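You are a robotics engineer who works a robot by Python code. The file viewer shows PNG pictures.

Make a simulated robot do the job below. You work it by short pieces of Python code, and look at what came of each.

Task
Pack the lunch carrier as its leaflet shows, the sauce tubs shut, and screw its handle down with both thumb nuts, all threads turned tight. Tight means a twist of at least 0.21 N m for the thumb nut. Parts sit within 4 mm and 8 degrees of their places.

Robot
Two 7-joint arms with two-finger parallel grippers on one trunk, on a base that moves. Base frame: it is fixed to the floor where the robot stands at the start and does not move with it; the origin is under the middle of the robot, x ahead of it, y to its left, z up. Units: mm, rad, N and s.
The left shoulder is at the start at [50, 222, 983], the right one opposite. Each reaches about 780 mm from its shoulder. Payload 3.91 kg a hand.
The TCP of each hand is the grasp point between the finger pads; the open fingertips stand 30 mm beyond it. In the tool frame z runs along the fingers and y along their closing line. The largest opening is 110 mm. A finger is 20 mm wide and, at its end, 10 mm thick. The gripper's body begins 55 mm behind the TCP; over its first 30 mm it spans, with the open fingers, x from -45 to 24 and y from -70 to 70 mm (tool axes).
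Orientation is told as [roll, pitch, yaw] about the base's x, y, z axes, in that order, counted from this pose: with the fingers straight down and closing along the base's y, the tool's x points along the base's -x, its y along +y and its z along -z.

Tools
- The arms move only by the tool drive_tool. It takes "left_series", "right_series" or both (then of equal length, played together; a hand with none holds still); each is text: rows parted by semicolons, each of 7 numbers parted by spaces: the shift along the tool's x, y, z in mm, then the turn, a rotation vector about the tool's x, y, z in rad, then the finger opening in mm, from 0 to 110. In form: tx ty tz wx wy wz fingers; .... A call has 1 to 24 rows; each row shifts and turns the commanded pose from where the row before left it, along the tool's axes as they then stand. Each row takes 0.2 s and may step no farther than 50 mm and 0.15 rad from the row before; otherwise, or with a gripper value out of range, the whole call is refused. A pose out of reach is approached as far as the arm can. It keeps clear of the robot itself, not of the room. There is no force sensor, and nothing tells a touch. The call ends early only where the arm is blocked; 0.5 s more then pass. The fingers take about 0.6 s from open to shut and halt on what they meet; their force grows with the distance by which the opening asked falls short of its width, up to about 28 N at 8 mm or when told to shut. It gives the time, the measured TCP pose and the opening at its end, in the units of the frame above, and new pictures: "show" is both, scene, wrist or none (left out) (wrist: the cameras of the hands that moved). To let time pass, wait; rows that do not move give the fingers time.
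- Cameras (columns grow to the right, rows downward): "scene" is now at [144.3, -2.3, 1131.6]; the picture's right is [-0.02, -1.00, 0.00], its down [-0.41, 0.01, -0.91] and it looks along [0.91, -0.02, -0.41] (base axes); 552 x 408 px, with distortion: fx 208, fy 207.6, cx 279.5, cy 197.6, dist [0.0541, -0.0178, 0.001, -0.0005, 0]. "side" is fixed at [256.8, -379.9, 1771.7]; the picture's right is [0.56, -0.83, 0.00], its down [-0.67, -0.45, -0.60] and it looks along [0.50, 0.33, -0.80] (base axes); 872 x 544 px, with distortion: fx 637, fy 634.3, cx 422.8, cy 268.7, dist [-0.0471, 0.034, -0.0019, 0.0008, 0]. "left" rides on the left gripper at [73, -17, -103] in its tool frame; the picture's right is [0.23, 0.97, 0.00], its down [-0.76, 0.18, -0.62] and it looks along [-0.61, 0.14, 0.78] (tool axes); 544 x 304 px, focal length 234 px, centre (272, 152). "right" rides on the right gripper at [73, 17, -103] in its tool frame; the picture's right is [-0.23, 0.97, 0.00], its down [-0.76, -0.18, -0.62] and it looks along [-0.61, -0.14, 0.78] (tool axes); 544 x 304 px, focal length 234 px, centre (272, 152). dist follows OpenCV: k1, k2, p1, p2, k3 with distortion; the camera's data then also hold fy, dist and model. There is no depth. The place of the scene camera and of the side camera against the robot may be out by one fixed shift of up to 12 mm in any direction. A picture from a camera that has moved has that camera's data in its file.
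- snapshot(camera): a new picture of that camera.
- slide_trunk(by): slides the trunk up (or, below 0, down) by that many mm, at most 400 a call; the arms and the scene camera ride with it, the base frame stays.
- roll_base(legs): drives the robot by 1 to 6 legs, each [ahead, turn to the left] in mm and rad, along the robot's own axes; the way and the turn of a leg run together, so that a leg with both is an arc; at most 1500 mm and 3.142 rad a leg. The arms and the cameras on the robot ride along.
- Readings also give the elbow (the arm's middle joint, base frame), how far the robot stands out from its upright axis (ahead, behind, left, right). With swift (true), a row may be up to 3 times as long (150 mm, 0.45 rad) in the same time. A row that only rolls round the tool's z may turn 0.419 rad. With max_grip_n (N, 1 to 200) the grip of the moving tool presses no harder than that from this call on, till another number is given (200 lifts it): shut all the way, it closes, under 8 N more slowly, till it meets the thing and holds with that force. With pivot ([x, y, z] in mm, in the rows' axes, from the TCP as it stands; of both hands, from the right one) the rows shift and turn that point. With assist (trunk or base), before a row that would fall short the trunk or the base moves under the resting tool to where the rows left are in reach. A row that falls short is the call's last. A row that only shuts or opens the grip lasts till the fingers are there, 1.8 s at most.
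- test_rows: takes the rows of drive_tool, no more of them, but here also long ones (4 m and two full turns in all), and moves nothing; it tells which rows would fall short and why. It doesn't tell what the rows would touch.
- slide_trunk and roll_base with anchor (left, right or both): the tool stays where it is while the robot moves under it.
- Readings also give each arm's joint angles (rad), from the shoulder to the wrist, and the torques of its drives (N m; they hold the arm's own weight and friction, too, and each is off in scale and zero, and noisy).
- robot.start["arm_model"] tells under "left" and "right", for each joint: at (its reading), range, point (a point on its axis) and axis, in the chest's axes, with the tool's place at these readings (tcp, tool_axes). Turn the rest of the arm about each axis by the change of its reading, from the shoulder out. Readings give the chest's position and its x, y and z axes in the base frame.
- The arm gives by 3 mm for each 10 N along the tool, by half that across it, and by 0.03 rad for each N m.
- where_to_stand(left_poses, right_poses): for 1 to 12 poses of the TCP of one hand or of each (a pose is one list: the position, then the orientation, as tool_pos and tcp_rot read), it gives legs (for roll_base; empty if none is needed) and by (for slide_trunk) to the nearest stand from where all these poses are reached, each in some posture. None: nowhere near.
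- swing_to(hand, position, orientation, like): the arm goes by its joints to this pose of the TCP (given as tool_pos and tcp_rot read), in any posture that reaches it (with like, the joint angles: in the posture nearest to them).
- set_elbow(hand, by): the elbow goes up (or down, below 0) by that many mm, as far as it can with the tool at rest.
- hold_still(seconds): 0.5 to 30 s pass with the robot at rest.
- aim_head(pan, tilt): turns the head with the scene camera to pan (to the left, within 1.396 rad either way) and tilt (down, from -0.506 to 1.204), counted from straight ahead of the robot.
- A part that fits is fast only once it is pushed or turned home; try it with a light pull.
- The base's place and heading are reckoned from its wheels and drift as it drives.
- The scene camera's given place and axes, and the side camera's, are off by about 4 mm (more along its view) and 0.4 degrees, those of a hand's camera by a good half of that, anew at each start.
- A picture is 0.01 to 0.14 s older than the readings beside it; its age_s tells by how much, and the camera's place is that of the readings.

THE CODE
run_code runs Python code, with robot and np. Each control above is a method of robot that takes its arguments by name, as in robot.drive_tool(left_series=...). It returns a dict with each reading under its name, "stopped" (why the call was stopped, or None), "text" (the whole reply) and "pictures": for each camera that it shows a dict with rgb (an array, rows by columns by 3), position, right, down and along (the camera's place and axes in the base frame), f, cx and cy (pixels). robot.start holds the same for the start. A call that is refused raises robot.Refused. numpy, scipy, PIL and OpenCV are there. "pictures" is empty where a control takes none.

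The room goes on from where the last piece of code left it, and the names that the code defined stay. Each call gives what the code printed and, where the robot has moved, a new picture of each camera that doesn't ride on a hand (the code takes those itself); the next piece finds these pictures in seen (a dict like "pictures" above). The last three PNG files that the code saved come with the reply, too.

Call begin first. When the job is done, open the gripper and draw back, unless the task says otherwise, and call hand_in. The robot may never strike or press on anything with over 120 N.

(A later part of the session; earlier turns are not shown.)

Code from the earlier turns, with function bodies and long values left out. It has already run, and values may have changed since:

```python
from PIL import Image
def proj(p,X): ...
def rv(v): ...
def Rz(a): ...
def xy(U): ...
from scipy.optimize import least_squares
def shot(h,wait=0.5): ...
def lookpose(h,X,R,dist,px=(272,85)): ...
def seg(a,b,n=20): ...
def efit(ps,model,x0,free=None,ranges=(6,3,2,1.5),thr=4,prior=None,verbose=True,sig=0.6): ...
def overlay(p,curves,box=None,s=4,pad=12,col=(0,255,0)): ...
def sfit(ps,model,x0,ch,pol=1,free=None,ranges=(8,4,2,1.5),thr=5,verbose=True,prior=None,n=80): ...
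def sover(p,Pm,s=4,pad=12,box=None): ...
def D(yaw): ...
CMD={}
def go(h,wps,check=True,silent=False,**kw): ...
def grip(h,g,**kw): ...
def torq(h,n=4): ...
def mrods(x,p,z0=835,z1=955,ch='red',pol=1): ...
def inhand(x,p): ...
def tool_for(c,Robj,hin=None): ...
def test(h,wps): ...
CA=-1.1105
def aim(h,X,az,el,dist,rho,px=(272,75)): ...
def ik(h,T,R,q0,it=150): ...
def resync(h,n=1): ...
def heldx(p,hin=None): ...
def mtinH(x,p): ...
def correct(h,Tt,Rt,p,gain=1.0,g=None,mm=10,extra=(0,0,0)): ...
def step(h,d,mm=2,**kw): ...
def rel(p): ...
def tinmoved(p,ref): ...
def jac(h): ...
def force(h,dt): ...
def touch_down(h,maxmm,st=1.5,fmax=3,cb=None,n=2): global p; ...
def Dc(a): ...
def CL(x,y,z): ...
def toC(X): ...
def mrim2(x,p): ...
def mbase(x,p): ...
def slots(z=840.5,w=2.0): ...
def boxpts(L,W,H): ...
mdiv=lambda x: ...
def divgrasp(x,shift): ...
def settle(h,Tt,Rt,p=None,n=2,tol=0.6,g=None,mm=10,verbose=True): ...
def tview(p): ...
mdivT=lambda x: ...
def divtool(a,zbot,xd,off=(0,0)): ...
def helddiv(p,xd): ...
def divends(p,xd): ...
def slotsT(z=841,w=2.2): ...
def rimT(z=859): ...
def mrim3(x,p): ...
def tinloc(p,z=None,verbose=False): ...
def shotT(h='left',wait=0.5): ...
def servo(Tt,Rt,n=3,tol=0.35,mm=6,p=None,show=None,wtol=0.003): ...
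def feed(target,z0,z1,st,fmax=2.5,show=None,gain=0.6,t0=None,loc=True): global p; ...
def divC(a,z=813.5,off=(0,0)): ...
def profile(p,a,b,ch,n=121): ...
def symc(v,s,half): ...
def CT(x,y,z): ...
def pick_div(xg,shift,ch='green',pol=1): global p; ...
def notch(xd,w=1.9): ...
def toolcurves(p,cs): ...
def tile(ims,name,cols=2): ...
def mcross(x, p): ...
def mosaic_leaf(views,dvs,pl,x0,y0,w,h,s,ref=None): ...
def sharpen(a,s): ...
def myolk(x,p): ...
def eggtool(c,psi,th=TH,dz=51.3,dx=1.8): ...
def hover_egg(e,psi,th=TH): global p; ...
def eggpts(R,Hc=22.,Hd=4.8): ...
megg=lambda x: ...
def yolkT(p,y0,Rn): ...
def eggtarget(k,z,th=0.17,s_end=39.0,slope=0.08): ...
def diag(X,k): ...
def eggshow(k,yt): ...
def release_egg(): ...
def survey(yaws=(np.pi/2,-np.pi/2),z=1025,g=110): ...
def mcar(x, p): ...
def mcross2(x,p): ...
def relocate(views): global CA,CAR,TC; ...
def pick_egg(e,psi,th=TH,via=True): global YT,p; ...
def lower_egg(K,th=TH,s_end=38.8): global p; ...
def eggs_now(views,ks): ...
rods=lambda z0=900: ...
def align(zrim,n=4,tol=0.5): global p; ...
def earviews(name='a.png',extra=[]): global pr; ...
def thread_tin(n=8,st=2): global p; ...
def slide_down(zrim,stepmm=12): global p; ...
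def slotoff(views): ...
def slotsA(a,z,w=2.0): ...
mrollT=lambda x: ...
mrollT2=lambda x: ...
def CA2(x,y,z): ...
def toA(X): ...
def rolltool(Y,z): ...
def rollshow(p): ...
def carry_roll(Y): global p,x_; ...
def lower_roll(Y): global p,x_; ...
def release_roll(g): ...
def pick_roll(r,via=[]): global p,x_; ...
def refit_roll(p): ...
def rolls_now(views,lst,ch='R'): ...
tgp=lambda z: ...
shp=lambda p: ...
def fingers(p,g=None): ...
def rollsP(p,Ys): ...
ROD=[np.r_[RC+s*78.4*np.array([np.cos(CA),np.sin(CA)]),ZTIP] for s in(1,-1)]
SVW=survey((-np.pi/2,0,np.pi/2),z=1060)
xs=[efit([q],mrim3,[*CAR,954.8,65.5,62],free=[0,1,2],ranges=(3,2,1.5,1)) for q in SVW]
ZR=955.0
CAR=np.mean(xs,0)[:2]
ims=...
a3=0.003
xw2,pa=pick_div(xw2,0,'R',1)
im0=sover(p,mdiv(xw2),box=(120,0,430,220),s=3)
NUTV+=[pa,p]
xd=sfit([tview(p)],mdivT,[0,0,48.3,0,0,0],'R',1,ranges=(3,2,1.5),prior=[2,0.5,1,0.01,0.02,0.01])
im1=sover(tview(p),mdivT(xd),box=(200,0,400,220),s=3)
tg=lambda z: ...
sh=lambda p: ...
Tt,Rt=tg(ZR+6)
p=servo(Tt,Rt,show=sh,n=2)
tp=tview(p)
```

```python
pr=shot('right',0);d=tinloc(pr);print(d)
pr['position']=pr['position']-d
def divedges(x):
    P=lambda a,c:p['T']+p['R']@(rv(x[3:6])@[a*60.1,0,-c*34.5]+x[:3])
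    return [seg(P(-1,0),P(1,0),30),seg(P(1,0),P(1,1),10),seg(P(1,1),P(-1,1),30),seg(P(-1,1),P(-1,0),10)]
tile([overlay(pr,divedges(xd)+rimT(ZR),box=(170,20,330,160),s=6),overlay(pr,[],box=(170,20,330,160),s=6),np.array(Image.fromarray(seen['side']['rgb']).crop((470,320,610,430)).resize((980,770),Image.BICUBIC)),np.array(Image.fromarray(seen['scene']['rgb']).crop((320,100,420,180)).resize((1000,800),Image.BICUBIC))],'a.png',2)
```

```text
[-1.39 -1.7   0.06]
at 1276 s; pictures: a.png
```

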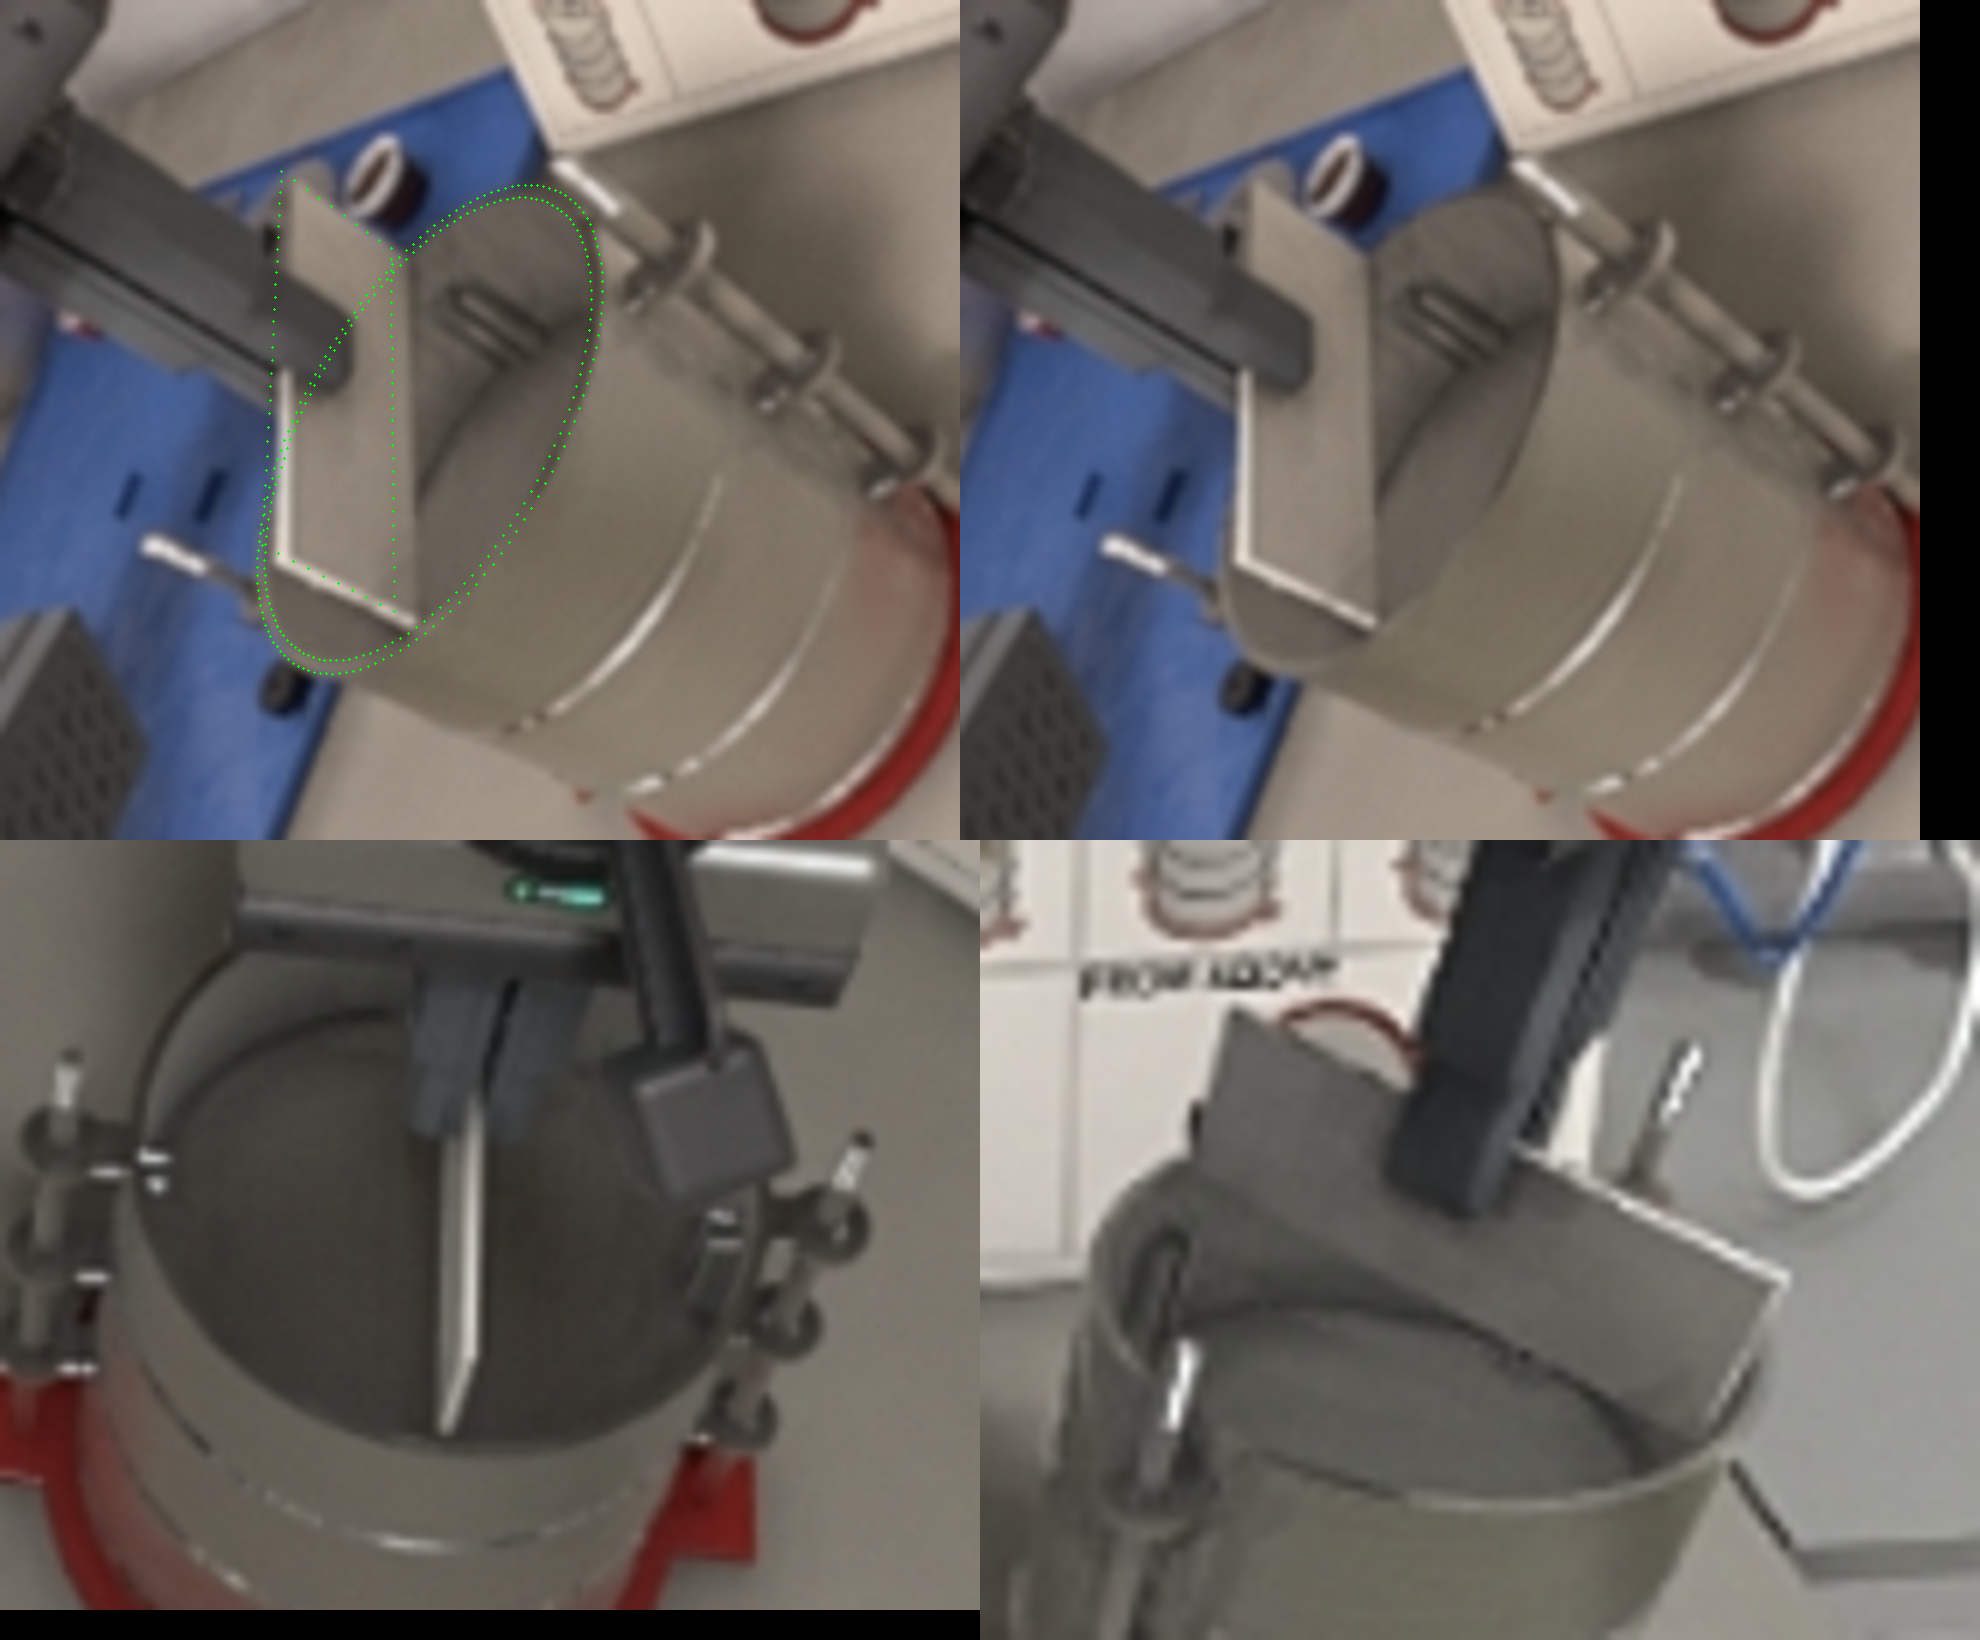

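```python
pr=shot('right',0)
rodpx=np.array([[(1518-960)/6+170-0.5,163/6+20-0.5],[(1105-960)/6+170-0.5,542/6+20-0.5]])
xr_=efit([pr],mrim3,[*CAR,ZR,65.5,62],free=[0,1,2],ranges=(3,2,1.5,1),prior=[2,2,1.5,1,1]);print(xr_[:3]-[*CAR,ZR])
print(proj(pr,ROD),rodpx)
cor=np.array([[1255,178],[1372,255],[1378,628],[1242,560]],float);cor=np.c_[(cor[:,0]-960)/6+170-0.5,cor[:,1]/6+20-0.5]
def res(z):
    x=np.array([z[0],0,z[1],0,z[2],0]);P=lambda a,c,y=0:(rv(x[3:6])@[a*60.1,y,-c*34.5]+x[:3])
    W=np.array([p['T']+p['R']@P(a,c) for a,c in((-1,1),(-1,0),(1,0),(1,1))])
    r=(proj(pr,W)+z[3:5]-cor).ravel()
    r2=(proj(pr,ROD)+z[3:5]-rodpx).ravel()*0.7
    r3=(proj(tp,P(1,1,1.3))[0]-[306.2,1.8])*[1,2]
    return np.r_[r,r2,r3,(z[1]-48.3)/1.5]
s=least_squares(res,[2,48.3,0,0,0]);print(s.x.round(3).tolist(),s.fun.round(1))
```

```text
fit [704.609, -272.47, 955.091, 65.5, 62.0] n 180 med|r| 0.22 inl 0.87
[-1.43 -1.77  0.09]
[[262.6   46.31]
 [194.49 109.12]] [[262.5   46.67]
 [193.67 109.83]]
[2.365, 50.862, -0.018, 1.528, 0.881] [-0.   0.5 -1.4  0.3 -0.8 -1.   0.3 -0.1  1.1  0.4  1.6  0.1  0.4 -0.   1.7]
at 1276 s; pictures: none, as the robot has not moved
```

```python
xd=np.array([2.6,0,49.5,0,0,0.])
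p=servo(*tg(ZR+5),show=sh,n=2,p=p)
t0=torq('left',3)
ok=feed(tg,ZR+5,ZR-14,2.4,show=sh,t0=t0,gain=0.6,fmax=1.5)
pr=shot('right',0)
tile([overlay(p,rimT(ZR)+slotsA(a3,ZR-18)+[helddiv(p,xd)],box=(130,0,430,220),s=4),overlay(p,slotsA(a3,ZR-18)+[helddiv(p,xd)],box=(265,0,335,50),s=11),overlay(pr,divedges(xd),box=(190,30,330,160),s=7)],'a.png',2)
```

```text
lacks [0.13 1.06 0.36] [2.3 1.9 0.6] d [-0.29 -0.41 -0.47] [  0.16 -61.03 959.6   -0.13  58.97 959.68]
  lacks [-0.4   0.26 -0.7 ] [4.  3.  0.6] d [-0.24 -0.99 -0.39] [  0.79 -60.22 960.65   0.5   59.78 960.75]
  lacks [ 0.25 -0.37  0.32] [ 2.4  1.  -0.3] d [-0.68 -0.85  0.12] [  0.08 -59.64 959.69  -0.31  60.36 959.67]
z 957.6 F [ 0.2 -0.1 -0.1] [ -0.2 -60.2 957.8  -0.9  59.8 957.7]
z 955.2 F [ 0.3 -0.1 -0.2] [ -0.3 -60.4 955.2  -0.9  59.6 955.2]
z 952.8 F [ 0.2 -0.3 -0.2] [  0.4 -59.5 953.2  -0.1  60.5 953. ]
z 950.4 F [ 0.3 -0.  -0. ] [  0.5 -59.7 949.8  -0.1  60.3 949.6]
z 948.0 F [ 0.3  0.2 -0.1] [  0.4 -60.5 947.5  -0.1  59.5 947.5]
z 945.6 F [-0.1 -0.1  0. ] [  0.4 -60.5 946.5   0.   59.5 946.5]
z 943.2 F [-0.   0.1 -0. ] [  0.4 -59.6 943.1   0.   60.4 943.2]
z 941.0 F [ 0.2  0.  -0.4] [  0.4 -59.6 940.8   0.1  60.4 940.7]
at 1293 s; pictures: scene, side, a.png
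```

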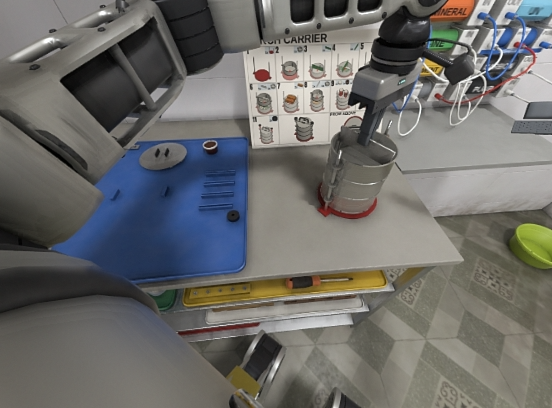

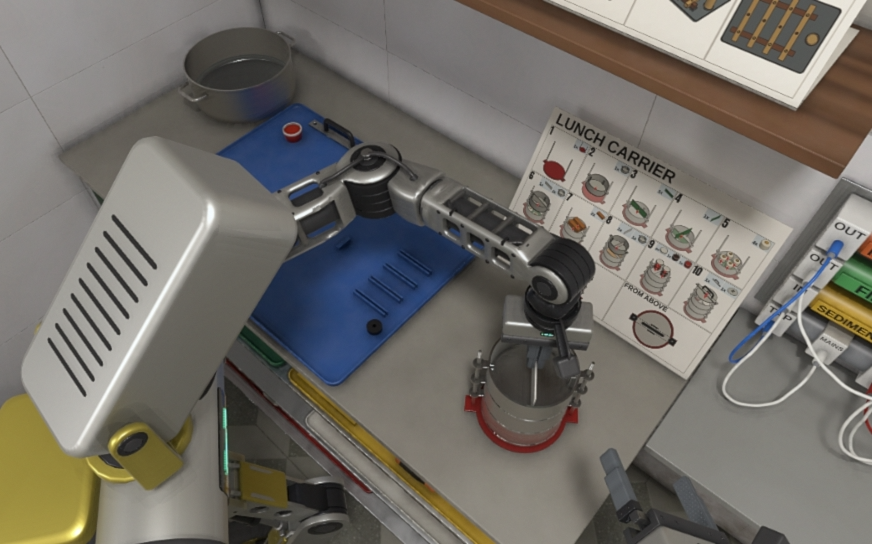

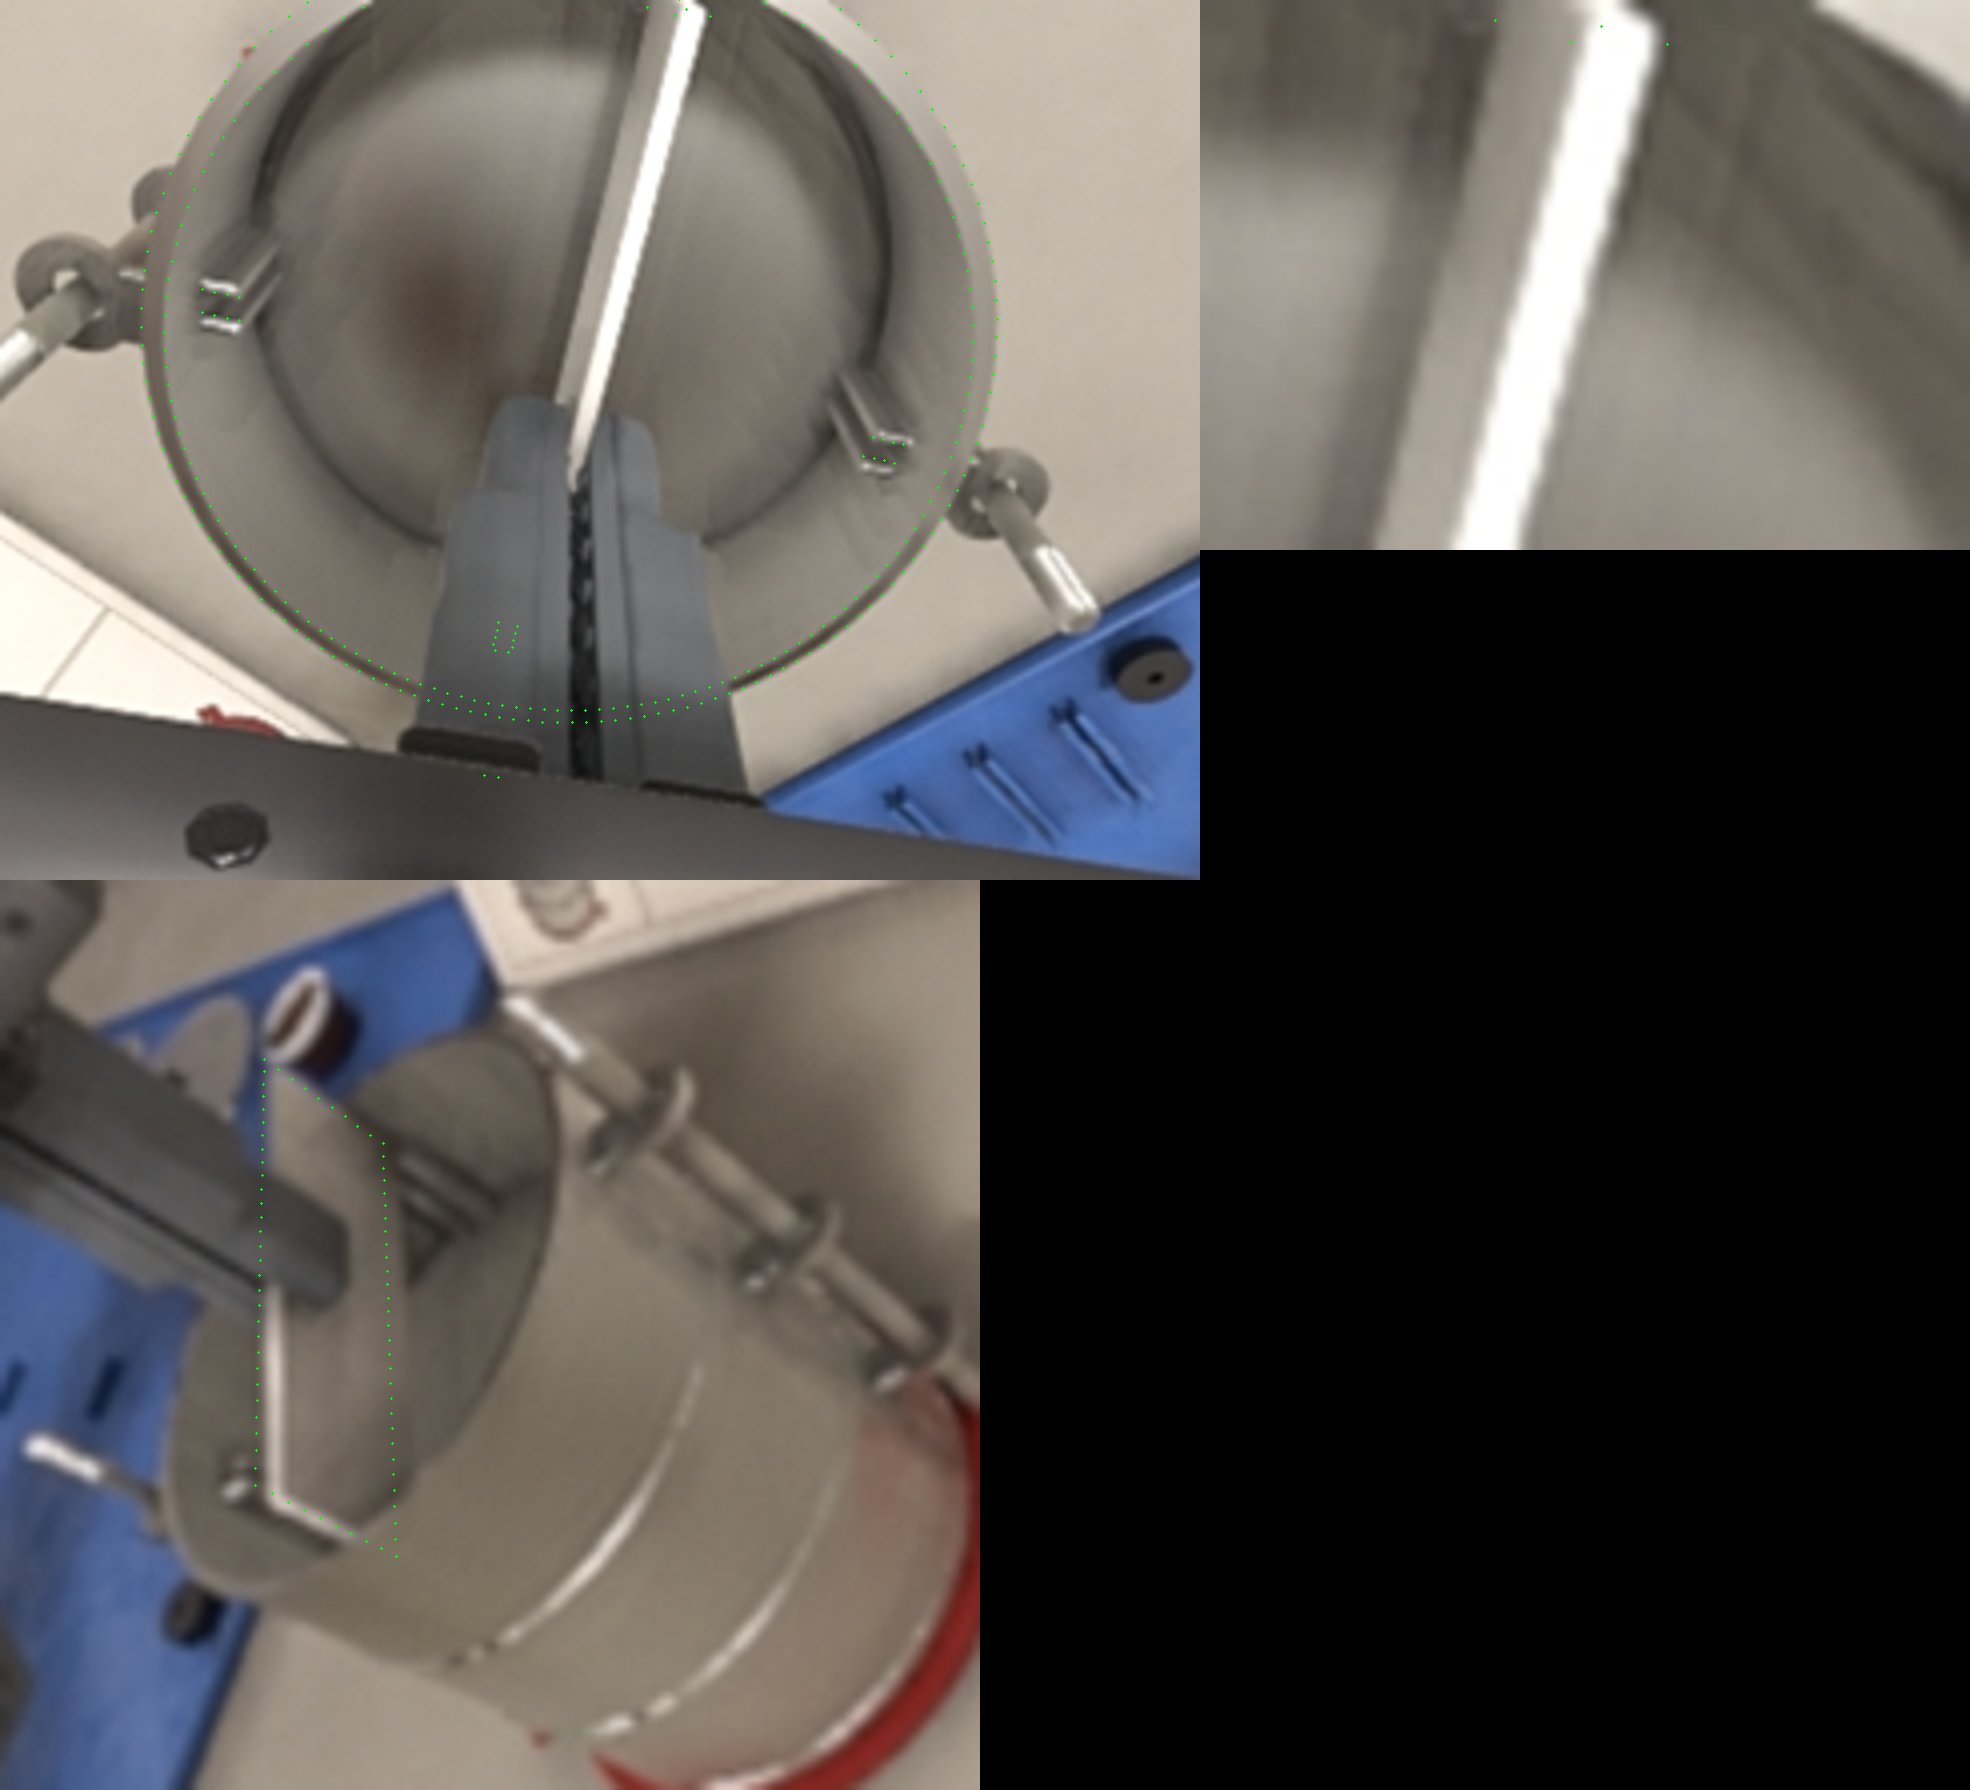

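```python
tg=lambda z:divtool(np.pi/2+a3,z,xd,off=(-0.25,0))
t0=torq('left',3)
ok=feed(tg,ZR-14,ZR-24.5,1.5,show=sh,t0=t0,gain=0.6,fmax=1.8)
if ok: ok=feed(tg,ZR-24.5,ZR-42,3.5,show=sh,t0=t0,gain=0.4,fmax=3)
if ok: ok=feed(tg,ZR-42,ZR-51,1.2,show=sh,t0=torq('left',2),gain=0.2,fmax=3)
pr=shot('right',0)
tile([overlay(p,rimT(ZR)+slotsA(a3,ZR-18)+[helddiv(p,xd)],box=(130,0,430,220),s=4),overlay(p,[],box=(265,0,335,50),s=11),overlay(pr,[],box=(190,30,330,160),s=7)],'a.png',2)
```

```text
z 939.5 F [ 0.2 -0.3 -0.3] [ -0.1 -60.1 939.5  -0.5  59.9 939.2]
z 938.0 F [ 0.3 -0.1 -0.2] [ -0.1 -60.1 937.9  -0.6  59.9 937.7]
z 936.5 F [ 0.3 -0.  -0.2] [  0.1 -60.1 936.9  -0.4  59.9 936.7]
z 935.0 F [ 0.3 -0.1 -0.3] [  0.2 -60.1 935.4  -0.4  59.9 935.2]
z 933.5 F [ 0.1 -0.2 -0.1] [  0.2 -59.9 933.1  -0.2  60.1 933.7]
z 932.0 F [ 0.3 -0.2 -0.2] [  0.2 -59.9 931.9  -0.2  60.1 932.5]
z 930.5 F [ 0.5  0.2 -0.1] [ -0.7 -60.7 930.2  -0.4  59.3 930.3]
z 927.0 F [ 0.2 -0.   0. ] [  0.2 -59.9 926.6  -0.5  60.1 926.3]
z 923.5 F [ 0.5  0.  -0.2] [  0.1 -59.9 923.1  -0.3  60.1 922.9]
z 920.0 F [ 0.5  0.  -0.5] [  0.2 -59.9 920.   -0.3  60.1 919.9]
z 916.5 F [ 0.4  0.3 -0.2] [ -0.  -59.7 915.8  -0.5  60.3 915.4]
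z 913.0 F [0.6 0.1 2.6] [  0.2 -59.7 913.3  -0.2  60.3 913.5]
z 911.8 F [0.3 0.2 1. ] [ -1.9 -60.6 911.8  -1.5  59.4 911.1]
z 910.6 F [-0.8  0.3  3.3] [  0.3 -60.  913.2  -0.1  60.  912.4]
at 1318 s; pictures: scene, side, a.png
```

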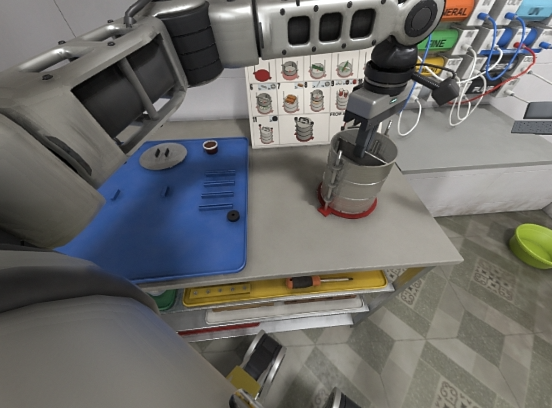

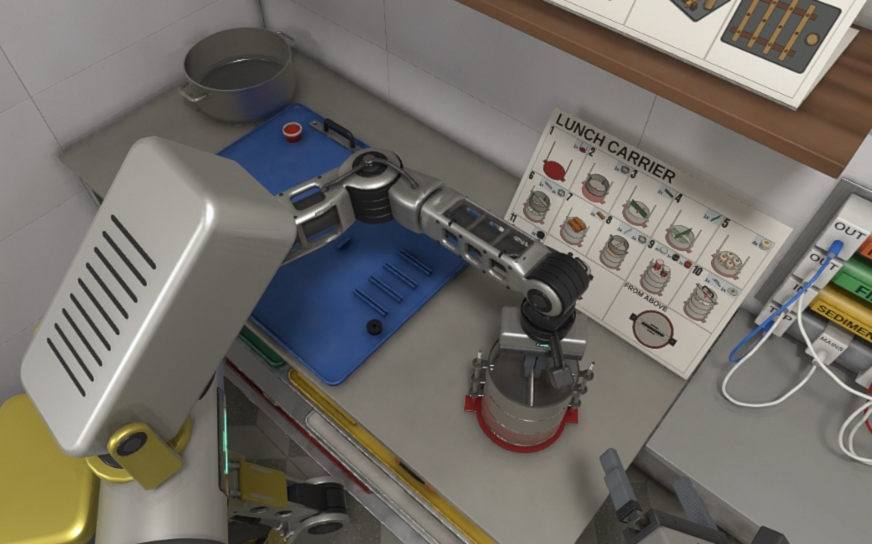

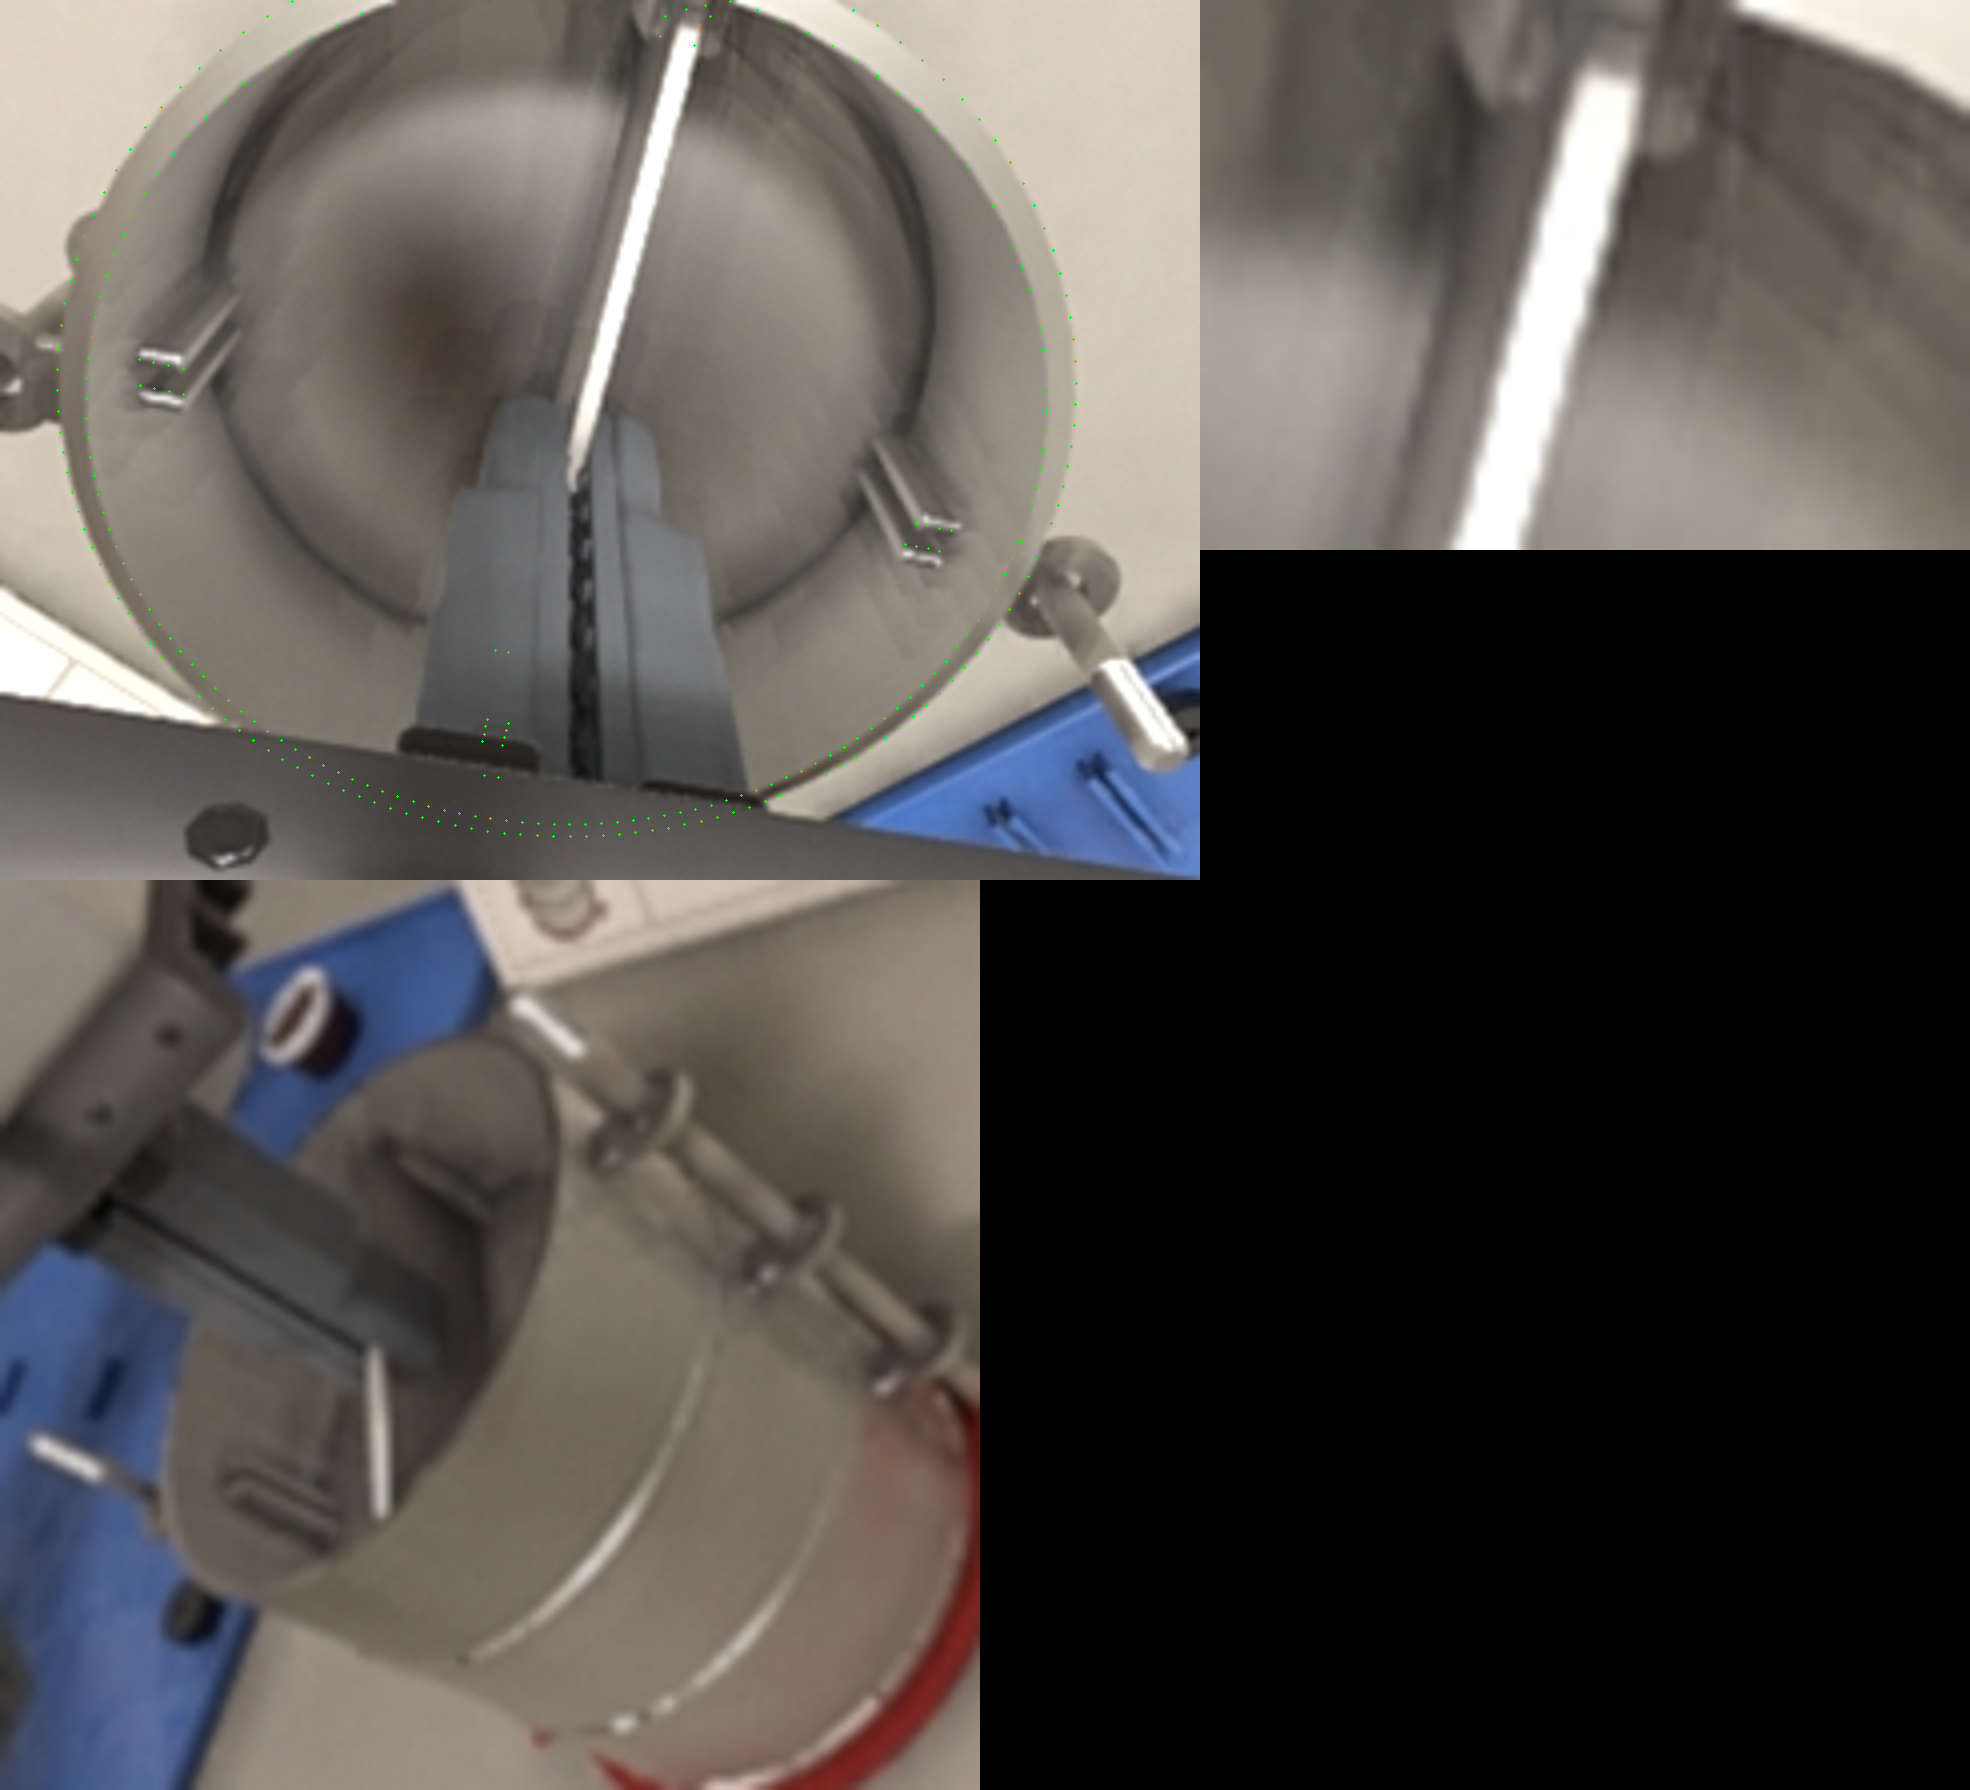

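```python
step('left',[0,0,1.5]);grip('left',14);pa=shotT();step('left',[0,0,25],mm=8);go('left',[(np.r_[CMD['left'][0][:2],1050],None,110,25)],silent=True)
SVW=[]
for a,dx in((np.pi/2,20),(0,12),(-np.pi/2,20)):
    R=Dc(a);go('left',[(CL(0,0,1025)+dx*R[:,0],R,110)],silent=True);SVW.append(shotT())
def mtop(x,p):
    a=CT(x[0],-55,x[2]);b=CT(x[1],55,x[3]);s=Rz(CA)@[1.25,0,0]
    return [(*seg(a+s,b+s,40),'gray',0),(*seg(b-s,a-s,40),'gray',0)]
tile([overlay(q,[divC(np.pi/2+a3,ZR-45.7)],box=(120,0,440,210),s=3.1) for q in [pa]+SVW],'a.png',2)
```

```text
gap 13.5
at 1330 s; pictures: scene, side, a.png
```

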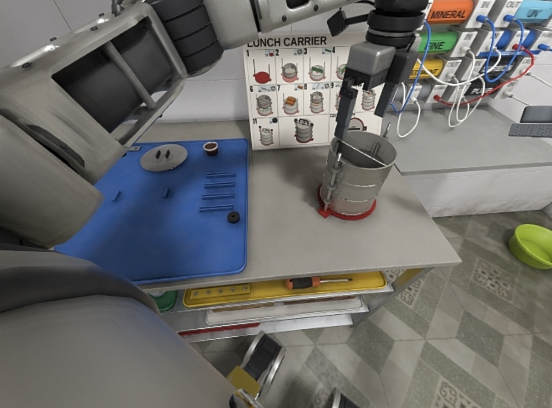

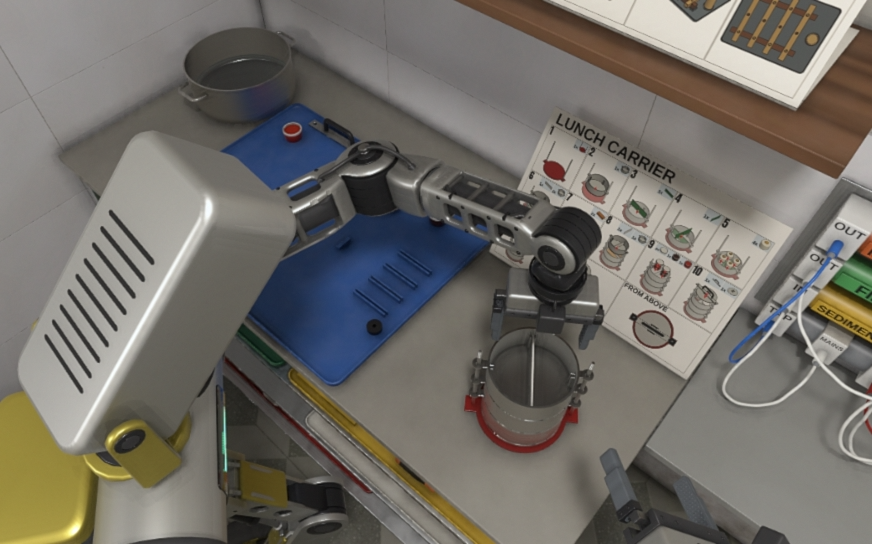

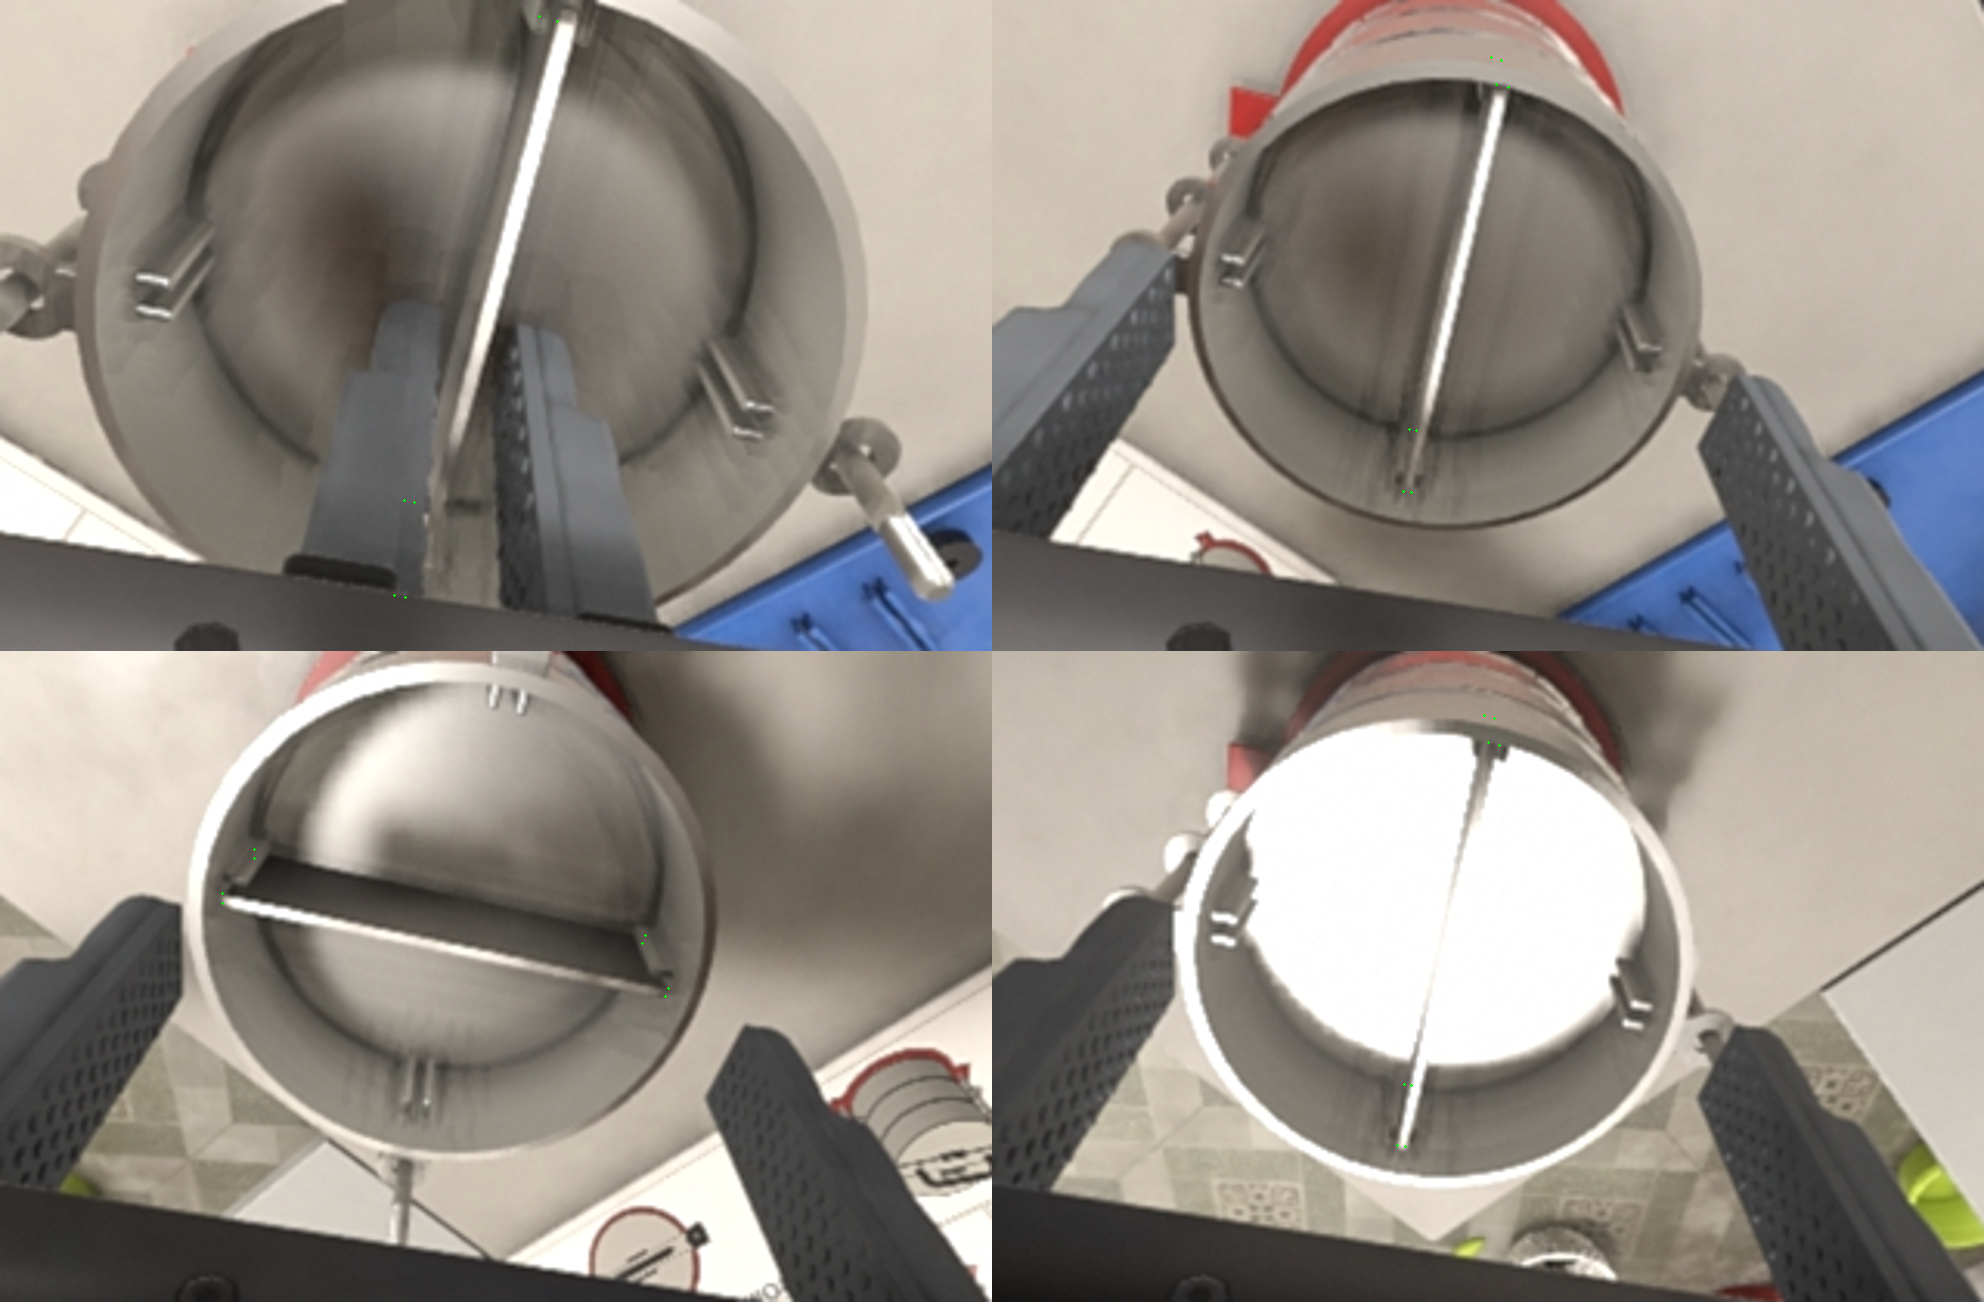

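```python
x=efit(SVW,mtop,[0.2,-0.2,ZR-11,ZR-11],ranges=(3,2,1.5),prior=[1,1,3,3]);print('top below rim',ZR-x[2:])
print(xy([622,552,810]),xy([650,482,810]),xy([603,620,810]))
TV={}
def look(name,c,R,dist=200,via=[],g=110,px=(272,80)):
    T=lookpose('left',c,R,dist,px=px)
    try: go('left',via+[(T,R,g)]);TV[name]=shot('left')
    except RuntimeError as e: print(name,e)
look('brown',[969.9,67.9,825],D(-0.5),190,[(CL(0,40,1060),Dc(-0.5),110),(xy([800,20,1050]),D(-1.0),110)])
look('caps',xy([636,517,810]),D(-0.3),230,[(xy([780,330,1000]),D(-0.3),110)])
tile([np.array(Image.fromarray(q['rgb']).resize((1632,912),Image.BICUBIC)) for q in TV.values()],'a.png',1)
```

```text
fit [0.095, -0.289, 944.898, 945.351] n 209 med|r| 0.15 inl 0.98
top below rim [10.1   9.65]
[690.63 463.26 810.  ] [708.96 390.13 810.  ] [680.96 533.2  810.  ]
l xyz [974.2  67.8 901.3] err [ 0.9  2.1 -1.6] [-7.  2. -0.] gap 109.7 q [ 1.48  1.16 -1.53  1.09  1.56 -1.51  0.2 ] elb [ 703.  335. 1108.] 
l xyz [692.4 427.8 923.8] err [ 3.3  1.6 -1.4] [-2. -4. -1.] gap 109.7 q [ 0.59  2.56 -1.66  1.93  2.32 -0.78 -0.54] elb [ 433.  427. 1309.]
at 1340 s; pictures: scene, side, a.png
```

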